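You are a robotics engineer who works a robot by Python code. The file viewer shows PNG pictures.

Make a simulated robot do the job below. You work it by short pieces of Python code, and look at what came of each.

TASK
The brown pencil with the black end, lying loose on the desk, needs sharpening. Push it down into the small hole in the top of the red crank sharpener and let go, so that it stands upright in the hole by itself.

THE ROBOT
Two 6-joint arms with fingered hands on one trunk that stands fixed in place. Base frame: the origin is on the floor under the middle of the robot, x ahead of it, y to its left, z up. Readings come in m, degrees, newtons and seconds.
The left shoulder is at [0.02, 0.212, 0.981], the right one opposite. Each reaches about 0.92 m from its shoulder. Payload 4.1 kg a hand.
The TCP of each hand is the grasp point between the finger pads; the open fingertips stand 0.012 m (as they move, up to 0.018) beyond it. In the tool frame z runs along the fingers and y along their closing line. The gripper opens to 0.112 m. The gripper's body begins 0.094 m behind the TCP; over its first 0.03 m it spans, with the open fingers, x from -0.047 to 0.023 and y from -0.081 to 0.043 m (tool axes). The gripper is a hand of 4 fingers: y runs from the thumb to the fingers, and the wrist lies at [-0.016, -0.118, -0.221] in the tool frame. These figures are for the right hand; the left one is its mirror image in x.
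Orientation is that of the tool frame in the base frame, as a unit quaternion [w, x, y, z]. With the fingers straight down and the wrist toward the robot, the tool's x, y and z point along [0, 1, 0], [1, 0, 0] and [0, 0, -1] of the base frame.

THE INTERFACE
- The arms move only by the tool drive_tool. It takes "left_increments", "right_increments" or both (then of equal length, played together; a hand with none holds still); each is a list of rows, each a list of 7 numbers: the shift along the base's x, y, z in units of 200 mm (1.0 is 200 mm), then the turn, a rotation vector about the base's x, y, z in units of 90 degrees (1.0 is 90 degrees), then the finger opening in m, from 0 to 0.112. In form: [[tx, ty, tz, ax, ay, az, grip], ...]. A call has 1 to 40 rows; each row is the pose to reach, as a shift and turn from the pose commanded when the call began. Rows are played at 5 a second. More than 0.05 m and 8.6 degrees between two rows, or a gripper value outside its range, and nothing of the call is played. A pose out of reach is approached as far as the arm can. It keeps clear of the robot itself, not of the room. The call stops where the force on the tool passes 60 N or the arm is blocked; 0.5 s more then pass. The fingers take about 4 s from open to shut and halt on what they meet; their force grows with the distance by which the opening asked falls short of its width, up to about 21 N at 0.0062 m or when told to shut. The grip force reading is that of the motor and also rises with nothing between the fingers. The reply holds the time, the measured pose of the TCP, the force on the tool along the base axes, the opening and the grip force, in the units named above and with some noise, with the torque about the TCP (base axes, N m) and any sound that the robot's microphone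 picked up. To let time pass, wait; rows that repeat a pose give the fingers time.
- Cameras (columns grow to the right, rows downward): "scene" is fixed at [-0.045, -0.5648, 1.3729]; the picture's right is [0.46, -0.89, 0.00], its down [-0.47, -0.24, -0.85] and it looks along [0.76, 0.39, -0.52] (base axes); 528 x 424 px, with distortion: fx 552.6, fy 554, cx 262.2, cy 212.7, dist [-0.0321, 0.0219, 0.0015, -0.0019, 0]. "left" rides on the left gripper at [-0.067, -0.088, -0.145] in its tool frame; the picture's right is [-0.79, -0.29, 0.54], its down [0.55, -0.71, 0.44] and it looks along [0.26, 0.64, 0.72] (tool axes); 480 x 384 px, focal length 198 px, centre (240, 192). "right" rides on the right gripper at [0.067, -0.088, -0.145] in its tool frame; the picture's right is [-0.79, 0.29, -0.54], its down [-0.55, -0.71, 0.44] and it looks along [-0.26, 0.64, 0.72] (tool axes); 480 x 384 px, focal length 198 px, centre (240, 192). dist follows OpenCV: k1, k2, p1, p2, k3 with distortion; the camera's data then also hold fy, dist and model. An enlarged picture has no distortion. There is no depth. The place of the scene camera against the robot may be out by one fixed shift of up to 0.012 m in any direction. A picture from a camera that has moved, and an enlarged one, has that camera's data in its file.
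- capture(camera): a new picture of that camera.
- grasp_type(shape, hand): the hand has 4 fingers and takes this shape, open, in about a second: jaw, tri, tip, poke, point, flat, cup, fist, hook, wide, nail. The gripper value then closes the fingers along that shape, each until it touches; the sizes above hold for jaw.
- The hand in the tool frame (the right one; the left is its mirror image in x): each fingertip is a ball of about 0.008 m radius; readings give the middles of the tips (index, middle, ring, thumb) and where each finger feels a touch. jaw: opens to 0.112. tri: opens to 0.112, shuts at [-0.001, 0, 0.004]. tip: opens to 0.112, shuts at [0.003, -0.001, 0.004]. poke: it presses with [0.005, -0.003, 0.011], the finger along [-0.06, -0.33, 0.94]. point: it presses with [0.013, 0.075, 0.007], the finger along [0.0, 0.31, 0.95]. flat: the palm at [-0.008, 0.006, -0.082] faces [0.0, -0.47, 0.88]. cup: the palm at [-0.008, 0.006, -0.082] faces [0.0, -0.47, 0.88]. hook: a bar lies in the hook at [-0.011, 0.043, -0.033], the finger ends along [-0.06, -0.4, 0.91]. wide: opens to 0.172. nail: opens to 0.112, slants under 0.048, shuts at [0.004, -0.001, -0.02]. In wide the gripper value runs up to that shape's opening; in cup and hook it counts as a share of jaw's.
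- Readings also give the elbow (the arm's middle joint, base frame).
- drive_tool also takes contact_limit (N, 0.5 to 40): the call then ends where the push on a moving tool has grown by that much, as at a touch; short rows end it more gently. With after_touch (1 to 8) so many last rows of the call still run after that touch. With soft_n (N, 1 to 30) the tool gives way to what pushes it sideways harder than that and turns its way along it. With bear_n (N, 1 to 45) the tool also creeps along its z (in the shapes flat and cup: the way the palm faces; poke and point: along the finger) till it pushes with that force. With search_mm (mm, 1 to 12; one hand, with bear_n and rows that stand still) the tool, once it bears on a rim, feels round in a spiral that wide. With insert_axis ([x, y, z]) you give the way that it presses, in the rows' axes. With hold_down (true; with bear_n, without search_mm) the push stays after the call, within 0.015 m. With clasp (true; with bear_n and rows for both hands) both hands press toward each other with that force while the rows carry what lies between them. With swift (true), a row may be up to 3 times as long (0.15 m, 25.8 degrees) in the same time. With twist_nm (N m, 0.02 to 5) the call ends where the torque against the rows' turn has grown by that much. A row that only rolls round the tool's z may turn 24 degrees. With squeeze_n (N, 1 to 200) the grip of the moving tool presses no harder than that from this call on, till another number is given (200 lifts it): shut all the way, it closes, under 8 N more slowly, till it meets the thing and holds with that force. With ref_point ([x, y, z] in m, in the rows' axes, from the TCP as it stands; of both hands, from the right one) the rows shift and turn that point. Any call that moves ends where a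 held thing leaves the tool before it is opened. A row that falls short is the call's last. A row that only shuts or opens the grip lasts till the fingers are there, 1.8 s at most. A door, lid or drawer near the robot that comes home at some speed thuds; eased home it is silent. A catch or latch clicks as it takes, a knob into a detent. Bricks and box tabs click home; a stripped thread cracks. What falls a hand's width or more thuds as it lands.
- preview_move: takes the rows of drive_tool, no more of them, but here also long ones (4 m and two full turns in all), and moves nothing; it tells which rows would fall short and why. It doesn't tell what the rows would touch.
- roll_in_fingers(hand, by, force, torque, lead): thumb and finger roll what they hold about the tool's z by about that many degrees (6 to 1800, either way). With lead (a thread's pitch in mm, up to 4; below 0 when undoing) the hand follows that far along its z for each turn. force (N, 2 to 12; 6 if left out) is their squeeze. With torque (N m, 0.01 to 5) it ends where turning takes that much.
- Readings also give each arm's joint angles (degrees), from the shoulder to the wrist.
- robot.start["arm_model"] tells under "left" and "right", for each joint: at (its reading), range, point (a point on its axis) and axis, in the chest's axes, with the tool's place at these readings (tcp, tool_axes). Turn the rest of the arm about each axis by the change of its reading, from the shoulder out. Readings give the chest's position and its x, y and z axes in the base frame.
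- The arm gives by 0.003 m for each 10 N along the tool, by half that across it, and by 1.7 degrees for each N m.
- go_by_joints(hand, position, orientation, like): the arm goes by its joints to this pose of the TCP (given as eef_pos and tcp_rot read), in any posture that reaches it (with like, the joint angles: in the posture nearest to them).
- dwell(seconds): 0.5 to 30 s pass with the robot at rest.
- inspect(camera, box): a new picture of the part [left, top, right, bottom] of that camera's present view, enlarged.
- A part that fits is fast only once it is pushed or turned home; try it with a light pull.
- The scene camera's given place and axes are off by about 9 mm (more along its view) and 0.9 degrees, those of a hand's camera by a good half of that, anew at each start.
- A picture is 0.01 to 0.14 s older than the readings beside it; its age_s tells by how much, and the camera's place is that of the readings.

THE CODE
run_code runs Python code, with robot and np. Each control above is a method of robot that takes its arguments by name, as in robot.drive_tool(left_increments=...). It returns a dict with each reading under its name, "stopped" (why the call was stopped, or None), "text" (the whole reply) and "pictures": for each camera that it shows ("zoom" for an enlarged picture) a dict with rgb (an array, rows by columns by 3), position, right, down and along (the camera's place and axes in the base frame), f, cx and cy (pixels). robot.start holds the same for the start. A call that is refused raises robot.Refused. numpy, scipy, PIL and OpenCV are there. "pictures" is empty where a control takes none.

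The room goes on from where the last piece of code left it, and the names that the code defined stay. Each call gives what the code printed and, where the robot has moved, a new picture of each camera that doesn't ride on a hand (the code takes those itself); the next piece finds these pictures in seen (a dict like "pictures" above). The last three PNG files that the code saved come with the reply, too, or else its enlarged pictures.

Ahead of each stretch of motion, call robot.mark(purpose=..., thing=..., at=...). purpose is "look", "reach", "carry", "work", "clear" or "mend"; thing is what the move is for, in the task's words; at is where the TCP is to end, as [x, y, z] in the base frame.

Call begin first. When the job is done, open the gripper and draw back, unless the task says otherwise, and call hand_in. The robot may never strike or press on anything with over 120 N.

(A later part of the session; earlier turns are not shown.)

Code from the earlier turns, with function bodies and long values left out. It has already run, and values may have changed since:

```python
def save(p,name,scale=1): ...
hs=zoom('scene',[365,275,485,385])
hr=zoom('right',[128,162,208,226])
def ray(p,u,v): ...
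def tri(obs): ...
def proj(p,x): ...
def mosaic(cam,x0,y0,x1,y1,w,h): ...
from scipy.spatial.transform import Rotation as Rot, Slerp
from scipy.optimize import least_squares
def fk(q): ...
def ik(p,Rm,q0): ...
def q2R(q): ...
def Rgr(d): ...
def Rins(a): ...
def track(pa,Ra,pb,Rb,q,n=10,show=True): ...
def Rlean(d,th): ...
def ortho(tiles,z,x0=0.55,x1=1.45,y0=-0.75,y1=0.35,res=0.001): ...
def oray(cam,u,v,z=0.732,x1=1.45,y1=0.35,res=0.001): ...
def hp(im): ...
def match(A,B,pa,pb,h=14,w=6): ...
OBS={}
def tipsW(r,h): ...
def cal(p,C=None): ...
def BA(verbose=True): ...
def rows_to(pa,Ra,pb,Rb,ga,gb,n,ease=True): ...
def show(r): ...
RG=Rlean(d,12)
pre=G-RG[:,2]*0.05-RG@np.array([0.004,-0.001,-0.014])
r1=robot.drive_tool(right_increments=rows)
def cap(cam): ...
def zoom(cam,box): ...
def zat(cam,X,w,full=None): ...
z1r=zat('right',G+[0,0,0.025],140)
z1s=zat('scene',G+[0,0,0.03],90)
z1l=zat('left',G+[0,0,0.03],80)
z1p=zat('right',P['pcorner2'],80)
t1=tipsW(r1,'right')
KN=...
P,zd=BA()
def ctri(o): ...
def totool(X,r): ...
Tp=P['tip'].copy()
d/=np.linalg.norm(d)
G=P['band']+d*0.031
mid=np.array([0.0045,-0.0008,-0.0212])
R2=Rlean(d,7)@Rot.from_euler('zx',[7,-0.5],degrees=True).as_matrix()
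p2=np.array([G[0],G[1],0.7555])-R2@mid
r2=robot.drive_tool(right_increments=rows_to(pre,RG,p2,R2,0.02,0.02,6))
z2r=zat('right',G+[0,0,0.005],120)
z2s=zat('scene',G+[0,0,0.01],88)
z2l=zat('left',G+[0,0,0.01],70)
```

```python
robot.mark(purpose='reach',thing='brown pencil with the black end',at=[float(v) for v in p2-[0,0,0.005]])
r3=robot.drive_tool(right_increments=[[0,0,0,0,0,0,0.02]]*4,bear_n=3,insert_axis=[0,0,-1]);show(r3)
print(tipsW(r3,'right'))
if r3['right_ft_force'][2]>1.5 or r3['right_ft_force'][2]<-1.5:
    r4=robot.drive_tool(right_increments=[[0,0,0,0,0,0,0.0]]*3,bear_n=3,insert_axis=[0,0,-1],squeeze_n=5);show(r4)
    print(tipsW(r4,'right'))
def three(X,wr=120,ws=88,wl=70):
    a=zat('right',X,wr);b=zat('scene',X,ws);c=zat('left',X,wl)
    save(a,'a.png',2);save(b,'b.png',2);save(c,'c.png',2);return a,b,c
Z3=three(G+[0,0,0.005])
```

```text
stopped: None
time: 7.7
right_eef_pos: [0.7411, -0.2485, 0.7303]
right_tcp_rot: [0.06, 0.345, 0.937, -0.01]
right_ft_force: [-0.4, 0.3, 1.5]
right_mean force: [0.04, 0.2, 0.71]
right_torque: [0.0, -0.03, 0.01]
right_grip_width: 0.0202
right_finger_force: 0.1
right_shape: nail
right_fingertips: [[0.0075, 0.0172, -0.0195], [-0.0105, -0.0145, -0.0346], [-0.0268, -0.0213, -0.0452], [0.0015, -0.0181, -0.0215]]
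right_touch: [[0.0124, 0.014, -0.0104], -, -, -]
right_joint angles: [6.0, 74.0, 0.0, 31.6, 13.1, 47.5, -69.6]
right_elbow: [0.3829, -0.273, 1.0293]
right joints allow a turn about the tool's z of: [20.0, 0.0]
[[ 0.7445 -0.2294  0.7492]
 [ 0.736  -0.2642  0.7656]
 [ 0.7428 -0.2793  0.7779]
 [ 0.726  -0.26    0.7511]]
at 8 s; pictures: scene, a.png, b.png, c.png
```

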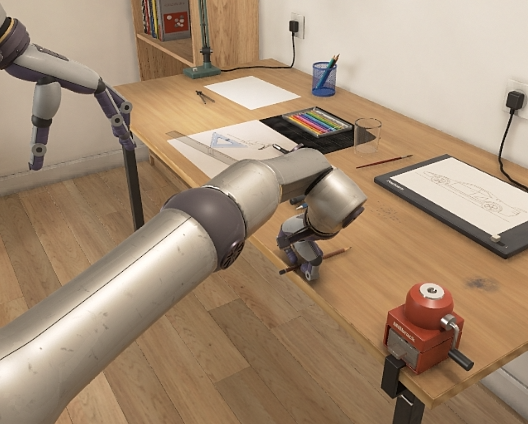

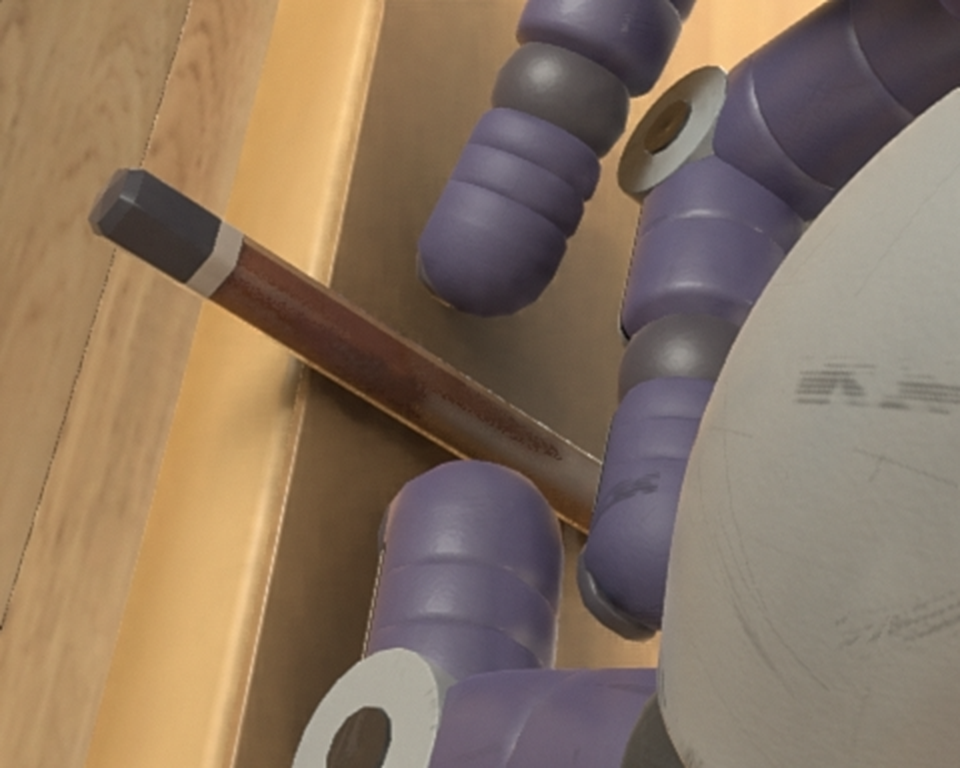

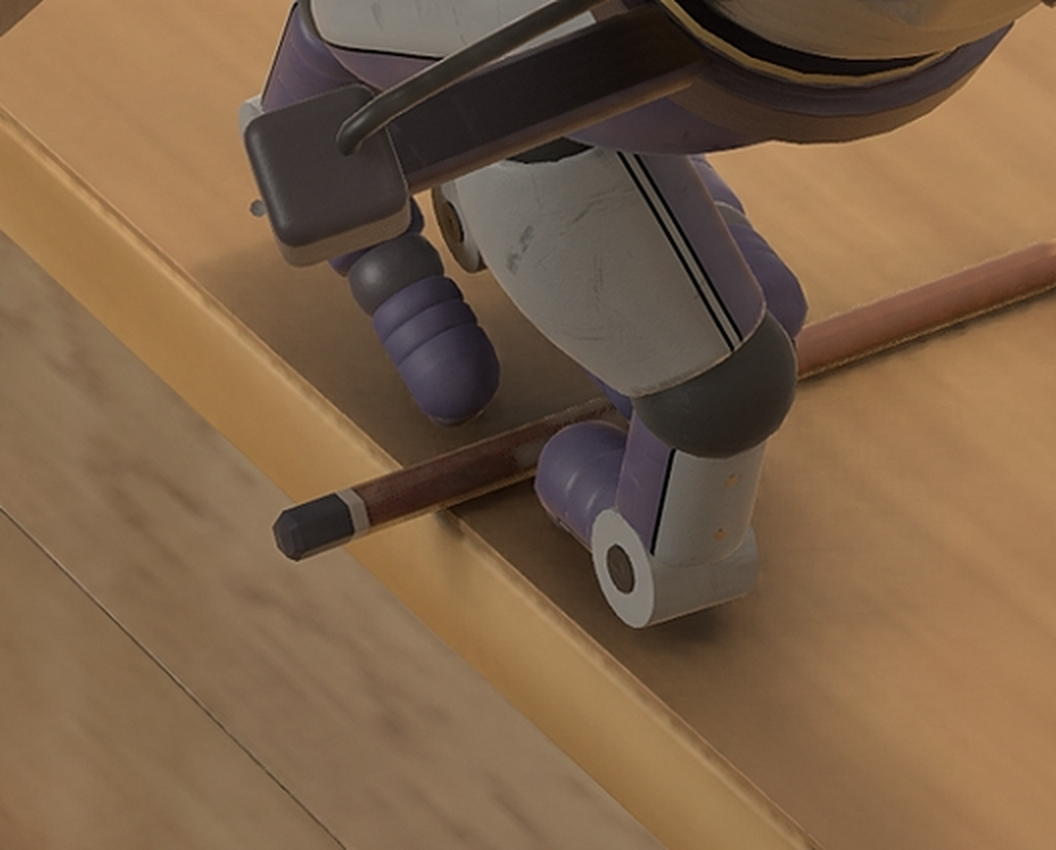

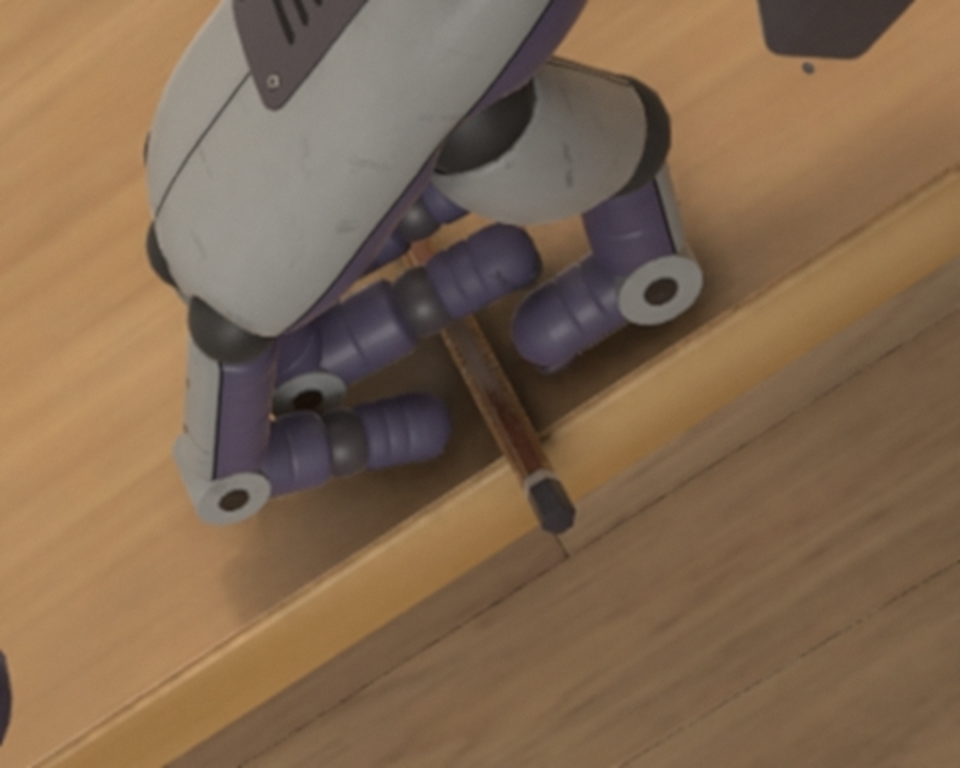

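```python
ax=R2[:,0]; 
rv=ax*np.radians(-1.8)
print('thumb dz',(Rot.from_rotvec(rv).apply(R2@[0,-0.035,0])-R2@[0,-0.035,0])[2])
rv=[float(v) for v in rv/(np.pi/2)]
ref=[float(v) for v in R2@np.array([0.0124,0.014,-0.0104])]
rows=[[0,0,0,*[v/2 for v in rv],0.02],[0,0,0,*rv,0.02],[0,0,0,*rv,0.0],[0,0,0,*rv,0.0]]
assert (Rot.from_rotvec(np.array(rv)*np.pi/2).apply(R2@[0,-0.035,0])-R2@[0,-0.035,0])[2]<0
r4=robot.drive_tool(right_increments=rows,bear_n=3,insert_axis=[0,0,-1],squeeze_n=5,ref_point=ref);show(r4)
print(tipsW(r4,'right'))
Z4=three(G+[0,0,0.005])
```

```text
thumb dz -0.00109073545821707
stopped: None
time: 9.9
right_eef_pos: [0.7408, -0.2492, 0.7297]
right_tcp_rot: [0.066, 0.346, 0.936, 0.006]
right_ft_force: [-0.3, 0.0, 3.2]
right_mean force: [0.34, 0.07, 2.35]
right_torque: [0.01, 0.03, -0.01]
right_grip_width: 0.0022
right_finger_force: 4.8
right_shape: nail
right_fingertips: [[0.0076, 0.0062, -0.0203], [-0.0105, -0.0196, -0.0476], [-0.0272, -0.0243, -0.0571], [0.0011, -0.0105, -0.0208]]
right_touch: [[0.0068, 0.0009, -0.0167], -, -, [0.0056, -0.0049, -0.0148]]
right_joint angles: [6.8, 73.2, 0.0, 33.5, 16.4, 45.8, -72.6]
right_elbow: [0.3848, -0.2781, 1.0334]
right joints allow a turn about the tool's z of: [20.0, 0.0]
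[[ 0.7365 -0.2389  0.7493]
 [ 0.7299 -0.2693  0.777 ]
 [ 0.7382 -0.2834  0.7882]
 [ 0.7305 -0.2558  0.7496]]
at 10 s; pictures: scene, a.png, b.png, c.png
```

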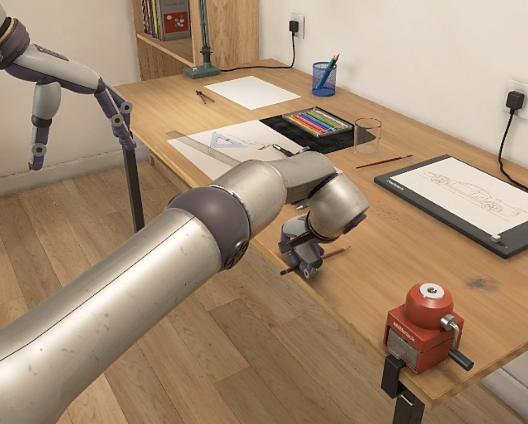

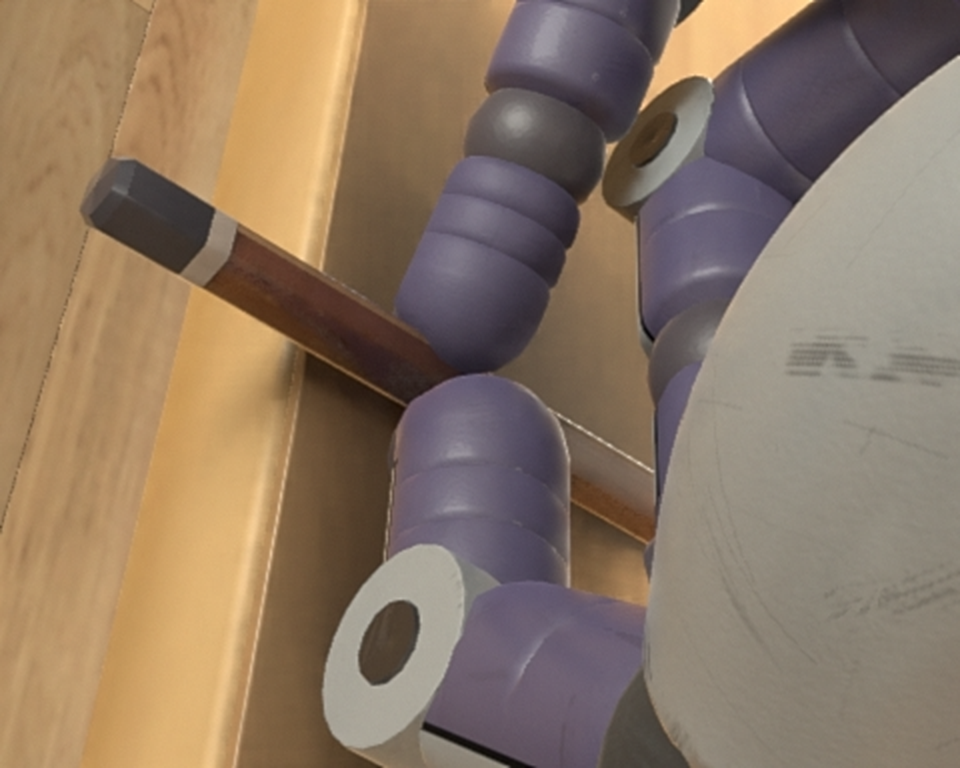

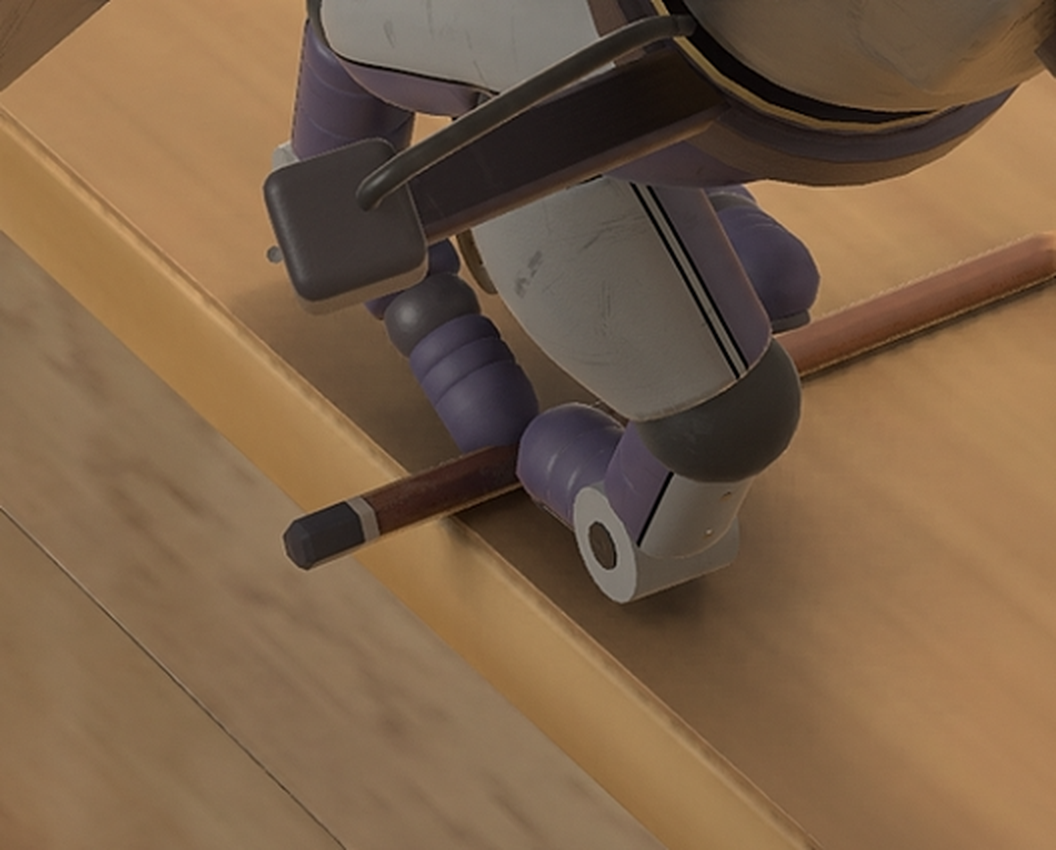

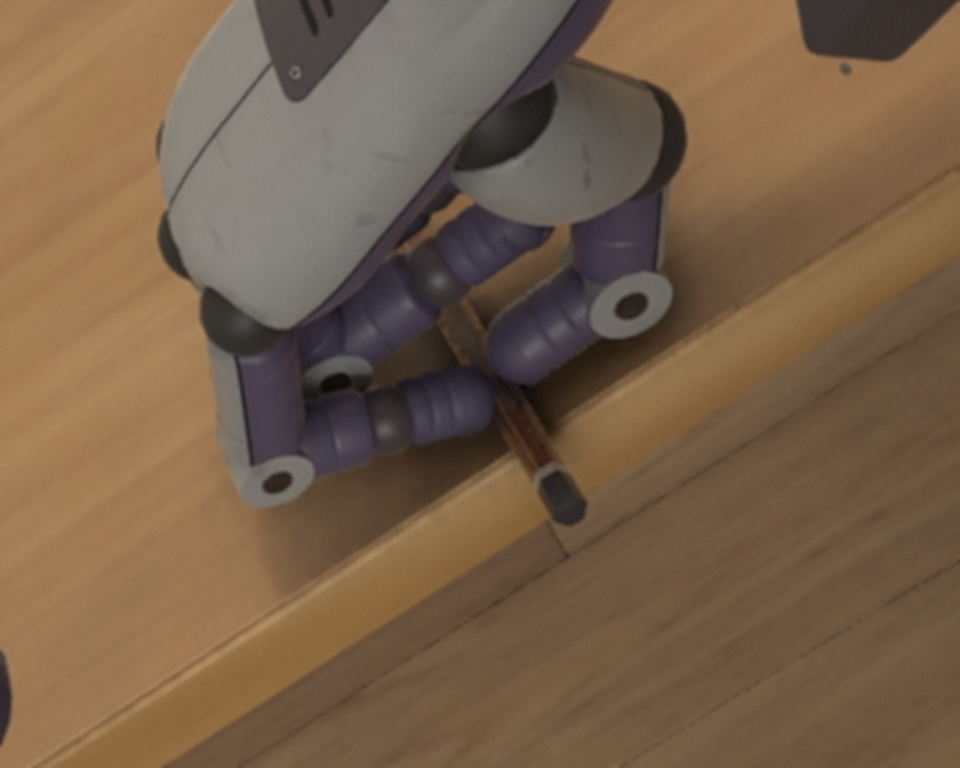

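```python
p4=np.array(r4['right_eef_pos'])
robot.mark(purpose='carry',thing='brown pencil with the black end',at=[float(v) for v in p4+[0,0,0.03]])
r5=robot.drive_tool(right_increments=[[0,0,z/0.2,0,0,0,0.0] for z in (0.006,0.014,0.022,0.03)]);show(r5)
Z5=three(G+[0,0,0.03]+d*0.03,140,110,80)
```

```text
stopped: None
time: 11.2
right_eef_pos: [0.741, -0.2497, 0.757]
right_tcp_rot: [0.066, 0.346, 0.936, 0.006]
right_ft_force: [0.5, -0.2, -0.8]
right_torque: [0.0, -0.02, -0.02]
right_grip_width: 0.0015
right_finger_force: 4.9
right_shape: nail
right_fingertips: [[0.0076, 0.0062, -0.0203], [-0.0111, -0.0197, -0.0522], [-0.0287, -0.0226, -0.0612], [0.0012, -0.011, -0.0196]]
right_touch: [[0.0066, 0.0011, -0.0169], -, -, [0.0061, -0.0048, -0.014]]
right_joint angles: [6.0, 70.2, 0.0, 35.0, 15.5, 47.1, -71.0]
right_elbow: [0.3796, -0.2779, 1.0555]
right joints allow a turn about the tool's z of: [20.0, 0.0]
at 11 s; pictures: scene, a.png, b.png, c.png
```

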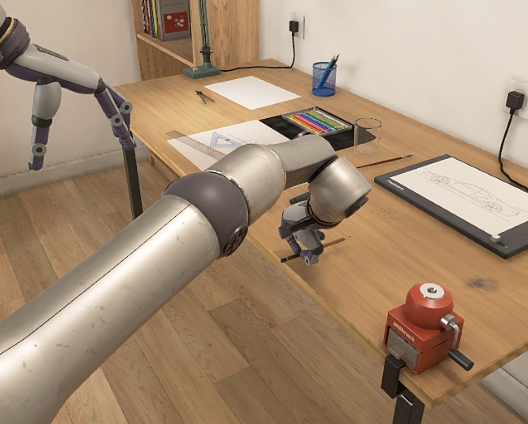

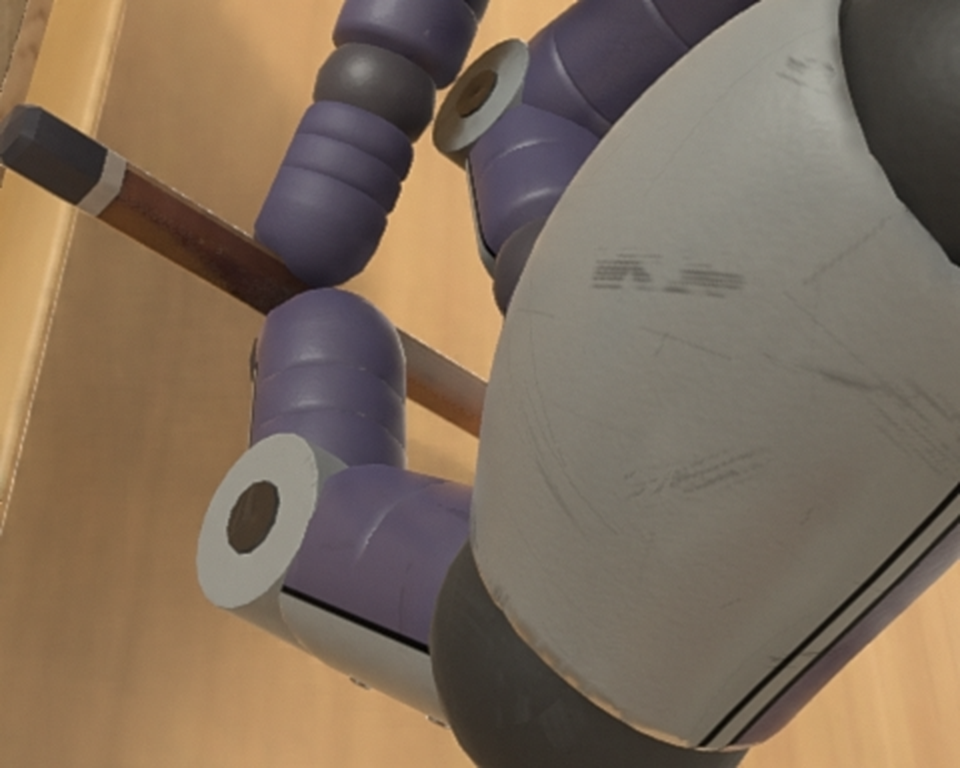

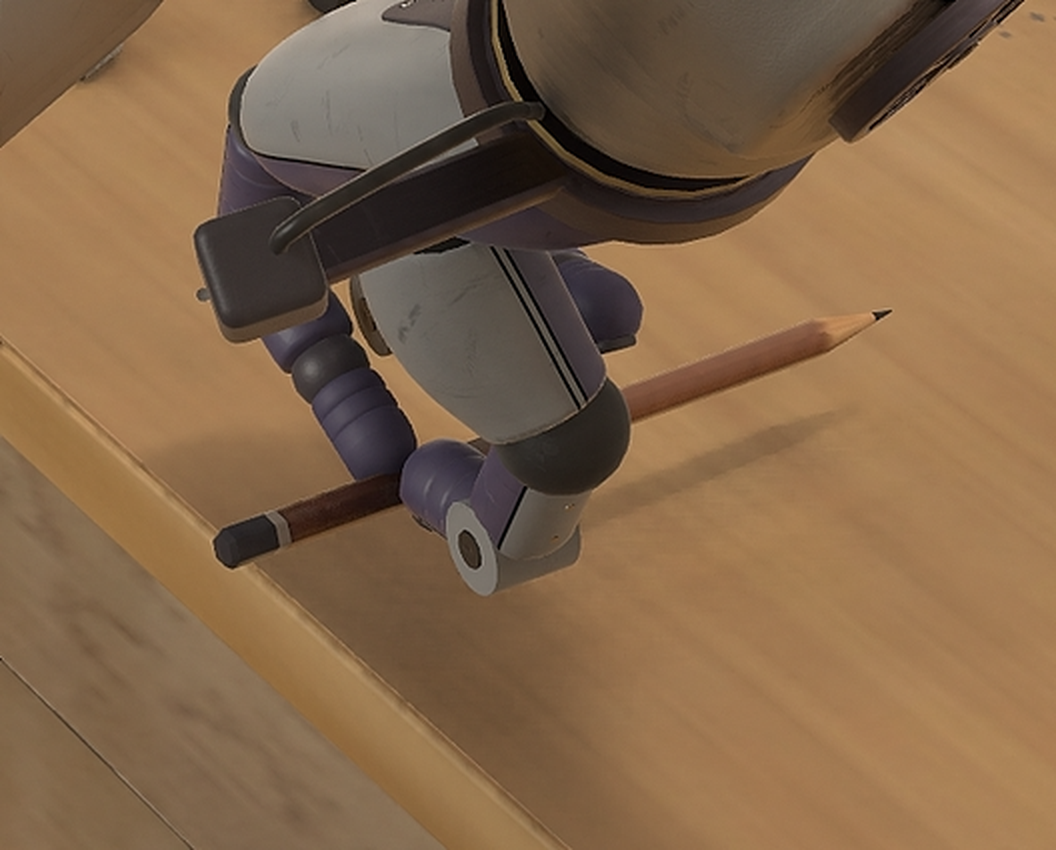

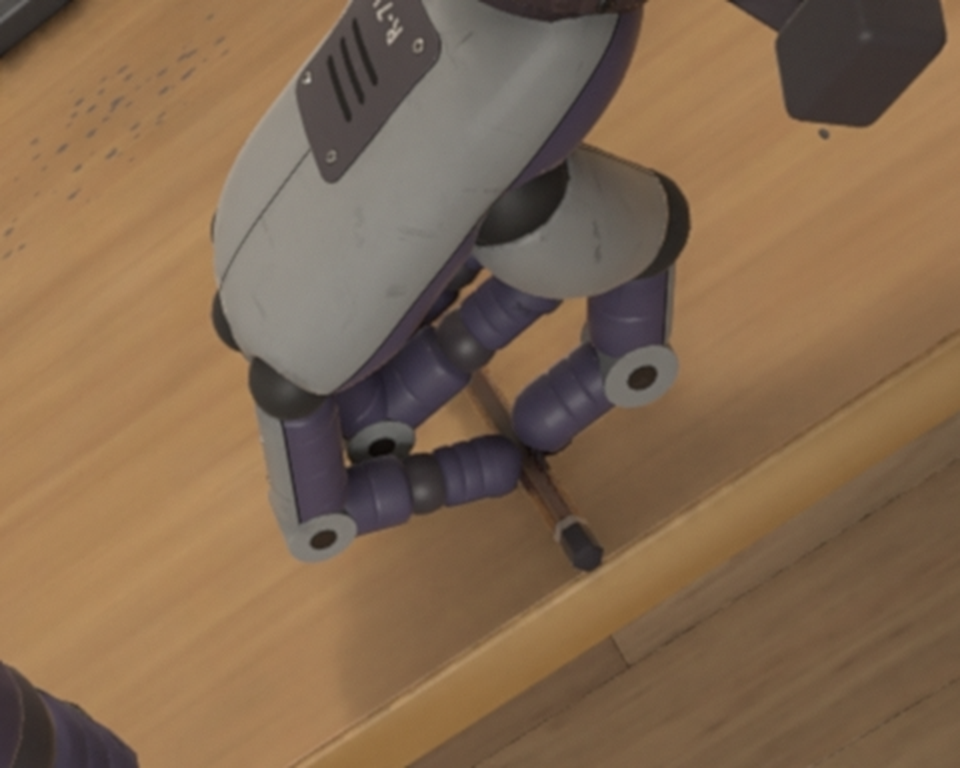

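```python
Lbt=np.linalg.norm(P['tip']-P['band']);print('band-tip',Lbt)
def fitpencil(band,tip,line,b0,d0):
    def f(x):
        b=x[:3];dd=x[3:]/np.linalg.norm(x[3:]);r=[np.linalg.norm(x[3:])-1]
        for p,u,v in band: o,w=ray(cal(p),u/2,v/2);r+=list(np.cross(b-o,w)*1000)
        for p,u,v in tip: o,w=ray(cal(p),u/2,v/2);r+=list(np.cross(b+dd*Lbt-o,w)*1000)
        for p,u,v in line:
            o,w=ray(cal(p),u/2,v/2);n=np.cross(w,dd);r.append((b-o)@n/np.linalg.norm(n)*1000)
        return np.array(r)
    s=least_squares(f,np.r_[b0,d0]);return s.x[:3],s.x[3:]/np.linalg.norm(s.x[3:]),s.fun
b4,d4,e=fitpencil([(Z4[0],207,249),(Z4[1],361,519),(Z4[2],553,481)],[],[(Z4[0],620,490),(Z4[1],1020,265),(Z4[2],460,320)],G,d)
print(totool(b4,r4),d4@q2R(r4['right_tcp_rot']),e.round(1))
b5,d5,e=fitpencil([(Z5[0],101,184),(Z5[1],276,529),(Z5[2],572,532)],[(Z5[1],892,311)],[(Z5[0],455,390),(Z5[2],490,405)],G,d)
R5=q2R(r5['right_tcp_rot']);bt=totool(b5,r5);dt=d5@R5
print(b5,d5,bt,dt,e.round(1), 'at pinch',bt+dt*0.03)
def Rvert(a,dt):
    R_=Rins(a);w=R_@dt;ax=np.cross(w,[0,0,-1.]);return Rot.from_rotvec(ax/np.linalg.norm(ax)*np.arcsin(np.linalg.norm(ax))).as_matrix()@R_
H=P['hole'].copy()
for a in (20,30,40,50,60,70):
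    Rv=Rvert(a,dt)
    for h in (0.025,-0.05):
        pv=H+[0,0,h]-Rv@(bt+dt*Lbt);q,e=ik(pv,Rv,[43,36,0,93,120,53,-70])
        print(a,h,pv,q.round(0),round(e,1),fk(q)[2][5].round(2),round(np.degrees(Rot.from_matrix(Rv@R5.T).magnitude())))
```

```text
band-tip 0.15448054029659622
[ 0.0358 -0.0061 -0.0205] [-0.9796  0.1516  0.132 ] [-0.   0.7 -0.4  0.4 -0.8  0.3 -0.9  0.2  0.6 -0.1  1.3 -0.5 -0.3]
[ 0.708  -0.2316  0.7728] [ 0.8648 -0.5005 -0.0405] [ 0.0347 -0.0067 -0.0205] [-0.9699  0.1764  0.1678] [-0.  -0.1  0.2  0.   0.  -0.2 -0.1 -0.   0.3 -0.2 -0.1  0.1 -0.2  0.4  0.2] at pinch [ 0.0056 -0.0014 -0.0154]
20 0.025 [ 0.6396 -0.4949  0.9959] [ 37.  28.   0. 101. 150.  35. -84.] 0.0 [ 0.39 -0.46  1.04] 143
20 -0.05 [ 0.6396 -0.4949  0.9209] [ 40.  37.   0. 102. 152.  45. -89.] 0.0 [ 0.39 -0.46  0.96] 143
30 0.025 [ 0.6385 -0.4927  0.9959] [ 38.  29.   0.  91. 121.  32. -59.] 0.0 [ 0.39 -0.5   1.04] 136
30 -0.05 [ 0.6385 -0.4927  0.9209] [ 42.  37.   0.  93. 129.  40. -70.] 0.0 [ 0.39 -0.5   0.96] 136
40 0.025 [ 0.6371 -0.4906  0.9959] [ 39.  31.   0.  81.  97.  36. -37.] 0.0 [ 0.39 -0.54  1.04] 129
40 -0.05 [ 0.6371 -0.4906  0.9209] [ 42.  39.   0.  82. 106.  41. -51.] 0.0 [ 0.39 -0.54  0.96] 129
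50 0.025 [ 0.6354 -0.4888  0.9959] [ 39.  35.   0.  71.  81.  45. -24.] 0.0 [ 0.41 -0.58  1.04] 123
50 -0.05 [ 0.6354 -0.4888  0.9209] [ 42.  42.   0.  72.  88.  47. -35.] 0.0 [ 0.41 -0.58  0.96] 123
60 0.025 [ 0.6334 -0.4874  0.9959] [ 40.  40.   0.  59.  71.  56. -14.] 0.0 [ 0.42 -0.62  1.04] 117
60 -0.05 [ 0.6334 -0.4874  0.9209] [ 42.  47.   0.  59.  75.  56. -24.] 0.0 [ 0.42 -0.62  0.96] 117
70 0.025 [ 0.6311 -0.4863  0.9959] [40. 48.  0. 42. 64. 69. -6.] 0.0 [ 0.45 -0.65  1.04] 111
70 -0.05 [ 0.6311 -0.4863  0.9209] [ 42.  54.   0.  43.  67.  68. -14.] 0.0 [ 0.45 -0.65  0.96] 111
at 11 s; pictures: none, as the robot has not moved
```

```python
p5=np.array(r5['right_eef_pos']);Rv=Rvert(38,dt);tt=bt+dt*Lbt
pv=H+[0,0,0.025]-Rv@tt
nrm=np.array([0.857,-0.515,0])
rvv=Rot.from_matrix(Rv@R5.T).as_rotvec()
N=30;rows=[];q=np.array(r5['right_joint angles'])
c1=p5+np.array([0.0,-0.04,0.12]);c2=pv+np.array([0.09,0.07,0.01])
for i in range(1,N+1):
    t=i/N;s=t*t*(3-2*t)
    p=(1-s)**3*p5+3*(1-s)**2*s*c1+3*(1-s)*s*s*c2+s**3*pv
    Rm=Rot.from_rotvec(rvv*s).as_matrix()@R5
    rows.append([float(v) for v in [*((p-p5)/0.2),*(rvv*s/(np.pi/2)),0.0]])
    q,e=ik(p,Rm,q);tip=p+Rm@tt
    if i%2==0: print(i,p.round(3),q.round(0),round(e,1),'tip',tip.round(3),'dist',np.linalg.norm((tip-H)[:2]).round(3),'in',((p+Rm@(bt+dt*0.07)-[0.718,-0.233,0])@nrm).round(3))
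print(robot.preview_move(right_increments=rows)['text'])
```

```text
2 [ 0.741 -0.251  0.762] [  6.  70.   0.  35.  16.  47. -70.] 0.0 tip [ 0.84  -0.313  0.77 ] dist 0.285 in 0.062
4 [ 0.741 -0.256  0.775] [  7.  68.   0.  35.  19.  48. -69.] 0.0 tip [ 0.837 -0.323  0.778] dist 0.275 in 0.064
6 [ 0.74  -0.265  0.795] [  9.  66.   0.  36.  24.  48. -66.] 0.0 tip [ 0.831 -0.339  0.79 ] dist 0.26 in 0.069
8 [ 0.739 -0.278  0.82 ] [ 11.  63.   0.  37.  29.  48. -62.] 0.0 tip [ 0.821 -0.361  0.805] dist 0.24 in 0.074
10 [ 0.737 -0.297  0.85 ] [ 14.  60.   0.  39.  35.  48. -58.] 0.0 tip [ 0.808 -0.385  0.821] dist 0.215 in 0.08
12 [ 0.733 -0.319  0.881] [ 17.  56.   0.  42.  42.  47. -54.] 0.0 tip [ 0.791 -0.411  0.837] dist 0.188 in 0.086
14 [ 0.727 -0.345  0.911] [ 20.  52.   0.  46.  50.  46. -50.] 0.0 tip [ 0.771 -0.435  0.851] dist 0.159 in 0.09
16 [ 0.718 -0.373  0.938] [ 24.  48.   0.  51.  58.  44. -46.] 0.0 tip [ 0.748 -0.457  0.863] dist 0.129 in 0.093
18 [ 0.707 -0.401  0.961] [ 27.  44.   0.  57.  66.  41. -43.] 0.0 tip [ 0.724 -0.474  0.872] dist 0.101 in 0.092
20 [ 0.693 -0.427  0.978] [ 30.  40.   0.  63.  74.  39. -41.] 0.0 tip [ 0.7   -0.486  0.878] dist 0.075 in 0.088
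22 [ 0.678 -0.449  0.989] [ 33.  37.   0.  69.  82.  37. -40.] 0.0 tip [ 0.677 -0.494  0.881] dist 0.051 in 0.082
24 [ 0.663 -0.467  0.995] [ 35.  34.   0.  74.  89.  36. -40.] 0.0 tip [ 0.657 -0.498  0.882] dist 0.031 in 0.074
26 [ 0.65  -0.48   0.996] [ 37.  32.   0.  79.  95.  35. -40.] 0.0 tip [ 0.641 -0.5    0.881] dist 0.015 in 0.067
28 [ 0.641 -0.488  0.996] [ 38.  31.   0.  82.  99.  35. -41.] 0.0 tip [ 0.63 -0.5   0.88] dist 0.004 in 0.061
30 [ 0.637 -0.491  0.996] [ 39.  31.   0.  83. 101.  35. -41.] 0.0 tip [ 0.626 -0.5    0.88 ] dist 0.0 in 0.059
every row is in reach
right fingertips at the last pose, as now bent (base frame): [[0.628, -0.508, 1.006], [0.584, -0.507, 0.999], [0.571, -0.51, 0.984], [0.617, -0.495, 1.004]]
at 11 s; pictures: scene
```

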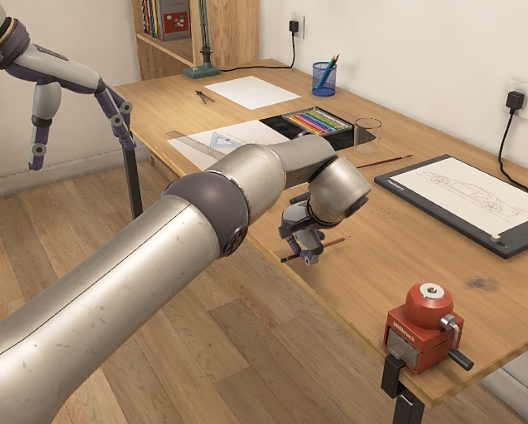

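```python
robot.mark(purpose='carry',thing='brown pencil with the black end',at=[float(v) for v in pv])
r6=robot.drive_tool(right_increments=rows);show(r6)
R6=cap('right');L6=cap('left')
save(R6,'a.png',2)
z6r=zat('right',H+[0,0,0.02],80);save(z6r,'b.png',2)
z6l=zat('left',H+[0,0,0.08],150);save(z6l,'c.png',2)
```

```text
stopped: None
time: 17.6
right_eef_pos: [0.6378, -0.4909, 0.9984]
right_tcp_rot: [-0.269, 0.74, 0.192, 0.586]
right_ft_force: [0.4, -0.5, -0.2]
right_torque: [0.01, 0.02, 0.02]
right_grip_width: 0.001
right_finger_force: 4.9
right_shape: nail
right_fingertips: [[0.0071, 0.0065, -0.0193], [-0.0111, -0.0197, -0.0522], [-0.0287, -0.0226, -0.0612], [0.0012, -0.011, -0.0196]]
right_touch: [[0.0071, 0.0008, -0.0173], -, -, [0.0059, -0.0052, -0.0137]]
right_joint angles: [38.6, 30.8, 0.0, 82.6, 100.5, 34.8, -40.5]
right_elbow: [0.1929, -0.4457, 1.2159]
right joints allow a turn about the tool's z of: [10.0, -110.0]
at 18 s; pictures: scene, a.png, b.png, c.png
```

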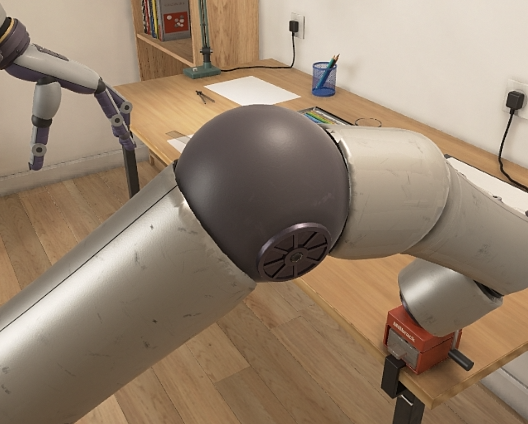

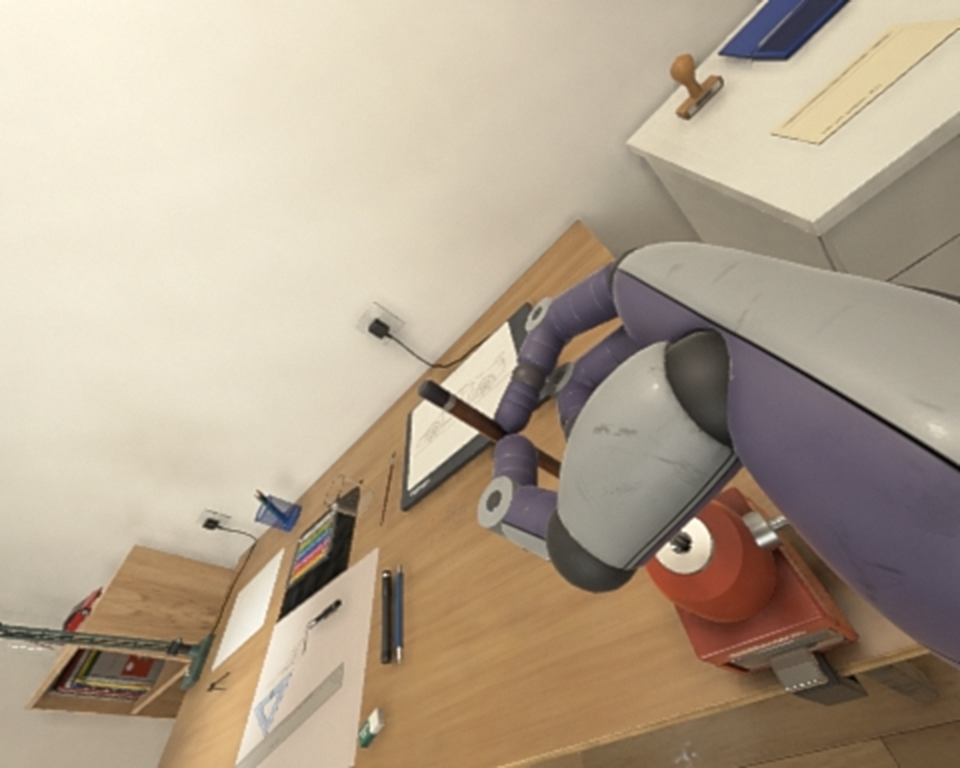

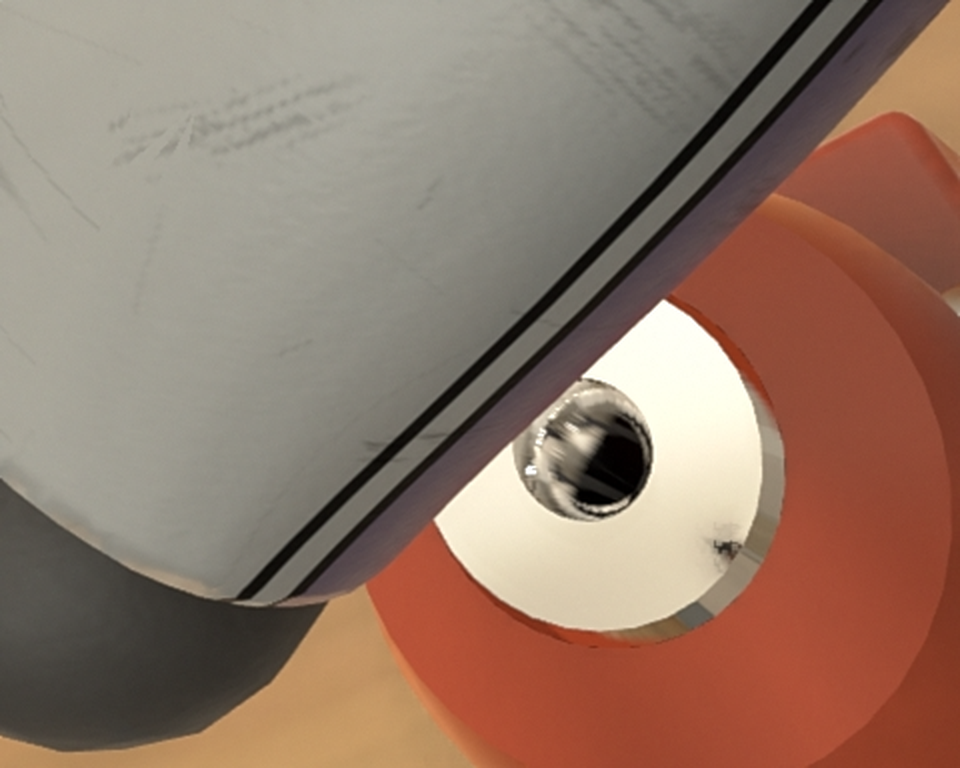

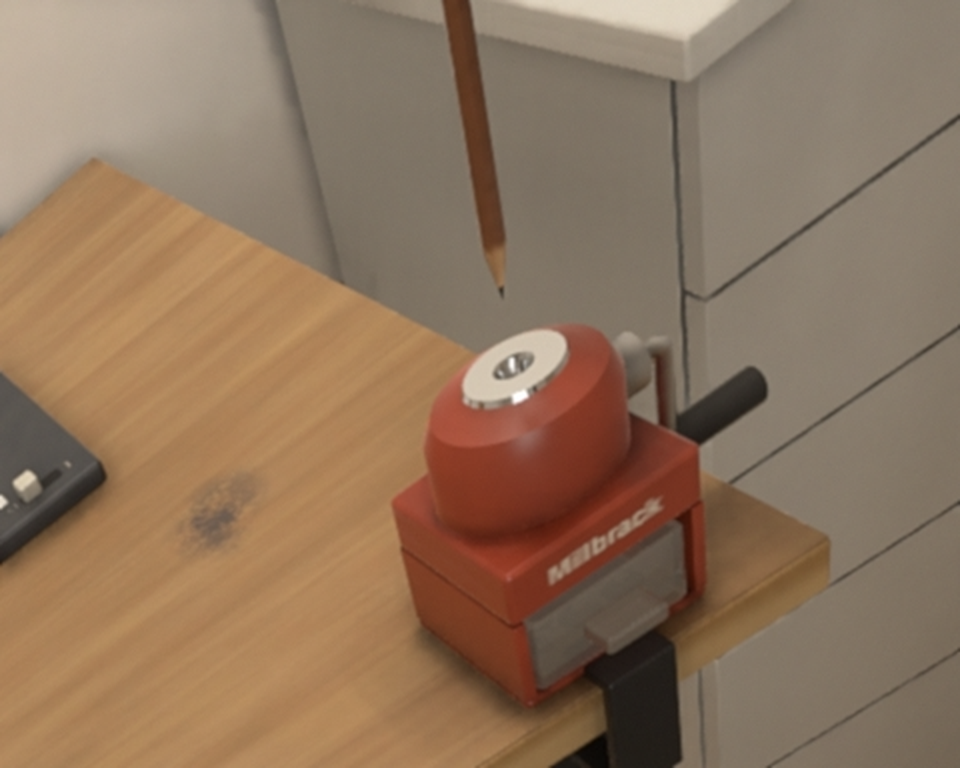

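```python
R6m=q2R(r6['right_tcp_rot']);p6=np.array(r6['right_eef_pos'])
bw=p6+R6m@bt
z6b=zat('right',bw+[0,0,-0.025],90);z6t=zat('left',H+[0,0,0.05],85)
save(z6b,'a.png',2);save(z6t,'b.png',2)
print('hole pred right',2*proj(cal(z6r),H),'left',2*proj(cal(z6t),H))
for s in (0,0.015,0.06,0.07,0.1,Lbt): print(s,2*proj(cal(z6b),bw+R6m@dt*s),2*proj(cal(z6t),bw+R6m@dt*s),2*proj(cal(z6r),bw+R6m@dt*s))
```

```text
hole pred right [575.9763 440.6759] left [510.9811 623.4348]
0 [233.757  232.6025] [ 341.272  -478.9907] [-817.0943 -398.2495]
0.015 [387.1403 324.3957] [ 359.8305 -357.086 ] [-644.5417 -294.9842]
0.06 [773.6036 555.6773] [409.2233 -32.639 ] [-209.7797  -34.7979]
0.07 [847.2055 599.7249] [419.0851  32.1403] [-126.9793   14.7546]
0.1 [1046.7123  719.1211] [446.6007 212.8816] [ 97.4611 149.0725]
0.15448054029659622 [1343.7806  896.9036] [489.8282 496.8303] [431.6559 349.0736]
at 18 s; pictures: a.png, b.png
```

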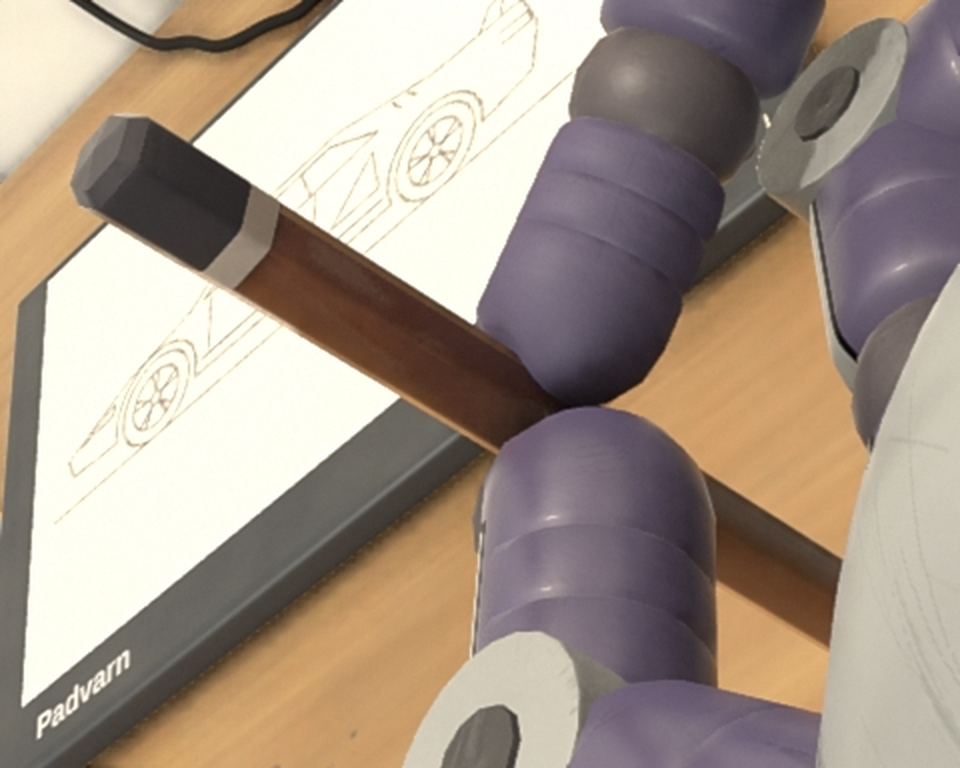

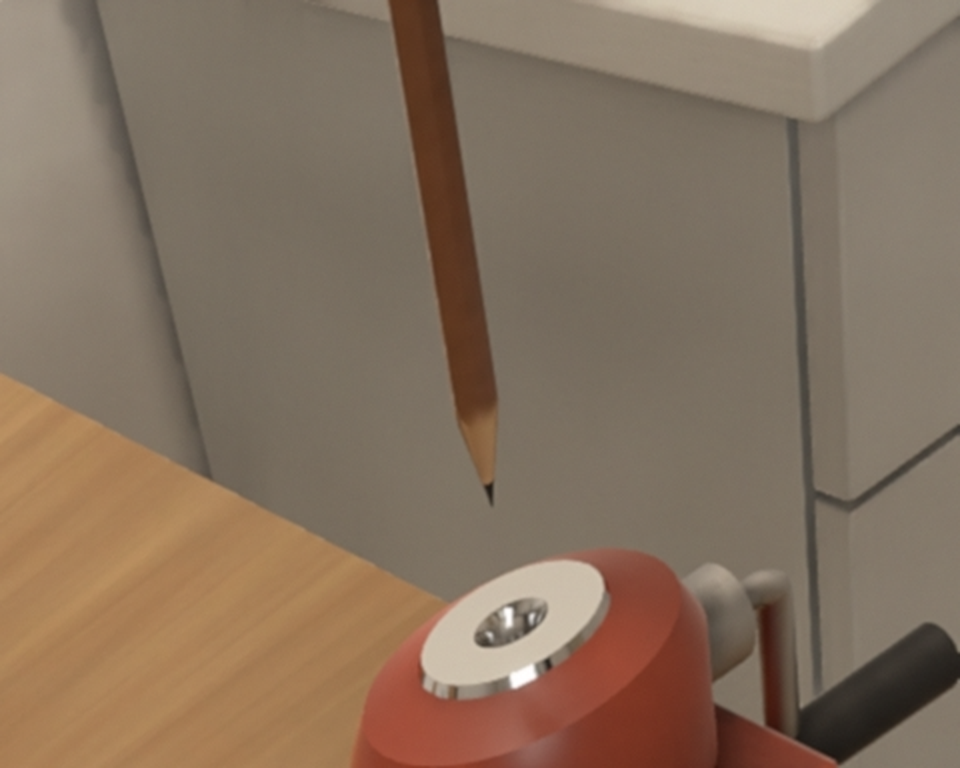

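```python
H2,e=ctri([(z6r,583,449),(z6t,511,622),(hs,578,120),(hr,521,235)]);print(H2,np.array(e))
b6,d6,e=fitpencil([(z6b,241,237)],[(z6t,493,507)],[(z6b,773,566),(z6b,400,337),(z6t,414,10),(z6t,476,390)],bw,R6m@dt)
print(b6,d6,e.round(1),'tip',b6+d6*Lbt,'prev band',bw,'prev tip',bw+R6m@dt*Lbt)
print(totool(b6+d6*0.03,r6),d6@R6m)
print('cmd',pv,'meas',p6, np.degrees(Rot.from_matrix(R6m@Rv.T).as_rotvec()))
```

```text
[ 0.6257 -0.4995  0.855 ] [0.0006 0.0004 0.0002 0.0003]
[ 0.6271 -0.4994  1.0357] [-0.0123  0.0076 -0.9999] [ 0.  -0.   0.  -0.1  0.  -0.1  0.1 -0.  -0.1 -0.1  0.2] tip [ 0.6252 -0.4982  0.8813] prev band [ 0.6265 -0.4995  1.0367] prev tip [ 0.6267 -0.5     0.8822]
[ 0.0047 -0.0014 -0.0148] [-0.9734  0.1598  0.164 ]
cmd [ 0.6374 -0.491   0.9959] meas [ 0.6378 -0.4909  0.9984] [-0.1812 -0.0851  0.3619]
at 18 s; pictures: none, as the robot has not moved
```

```python
robot.mark(purpose='work',thing='pencil into the hole of the red crank sharpener',at=[float(v) for v in p6+[0,-0.0007,-0.076]])
zsq=np.linspace(0,-0.076,20)[1:]
rows=[[float(-0.0004*min(1,-z/0.04)/0.2),float(-0.0007*min(1,-z/0.015)/0.2),float(z/0.2),0,0,0,0.0] for z in zsq]
r7=robot.drive_tool(right_increments=rows,contact_limit=2.5);show(r7)
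print('depth',H2[2]-(0.8813+r7['right_eef_pos'][2]-p6[2]))
z7r=zat('right',H+[0,0,0.08],170);save(z7r,'a.png',2)
z7l=zat('left',H+[0,0,0.05],110);save(z7l,'b.png',2)
```

```text
stopped: stopped in row 19 (right hand): the force on the tool changed by as much as was asked; the commanded pose now lies on the row's line, as far along as the tool got
time: 22.1
right_eef_pos: [0.6381, -0.4912, 0.9258]
right_tcp_rot: [-0.269, 0.74, 0.192, 0.586]
right_ft_force: [-0.3, 0.6, 0.4]
right_torque: [-0.03, 0.01, 0.02]
right_grip_width: 0.0005
right_finger_force: 5.0
right_shape: nail
right_fingertips: [[0.0071, 0.0065, -0.0193], [-0.0111, -0.0197, -0.0522], [-0.0287, -0.0226, -0.0612], [0.0012, -0.011, -0.0196]]
right_touch: [[0.007, 0.0001, -0.0173], -, -, [0.0065, -0.0046, -0.0142]]
right_joint angles: [42.0, 38.4, 0.0, 84.2, 109.4, 40.1, -53.7]
right_elbow: [0.2111, -0.4714, 1.1764]
right joints allow a turn about the tool's z of: [10.0, -100.0]
stopped in row 19 (right hand): the force on the tool changed by as much as was asked; the commanded pose now lies on the row's line, as far along as the tool got
depth 0.0462561265055208
at 22 s; pictures: scene, a.png, b.png
```

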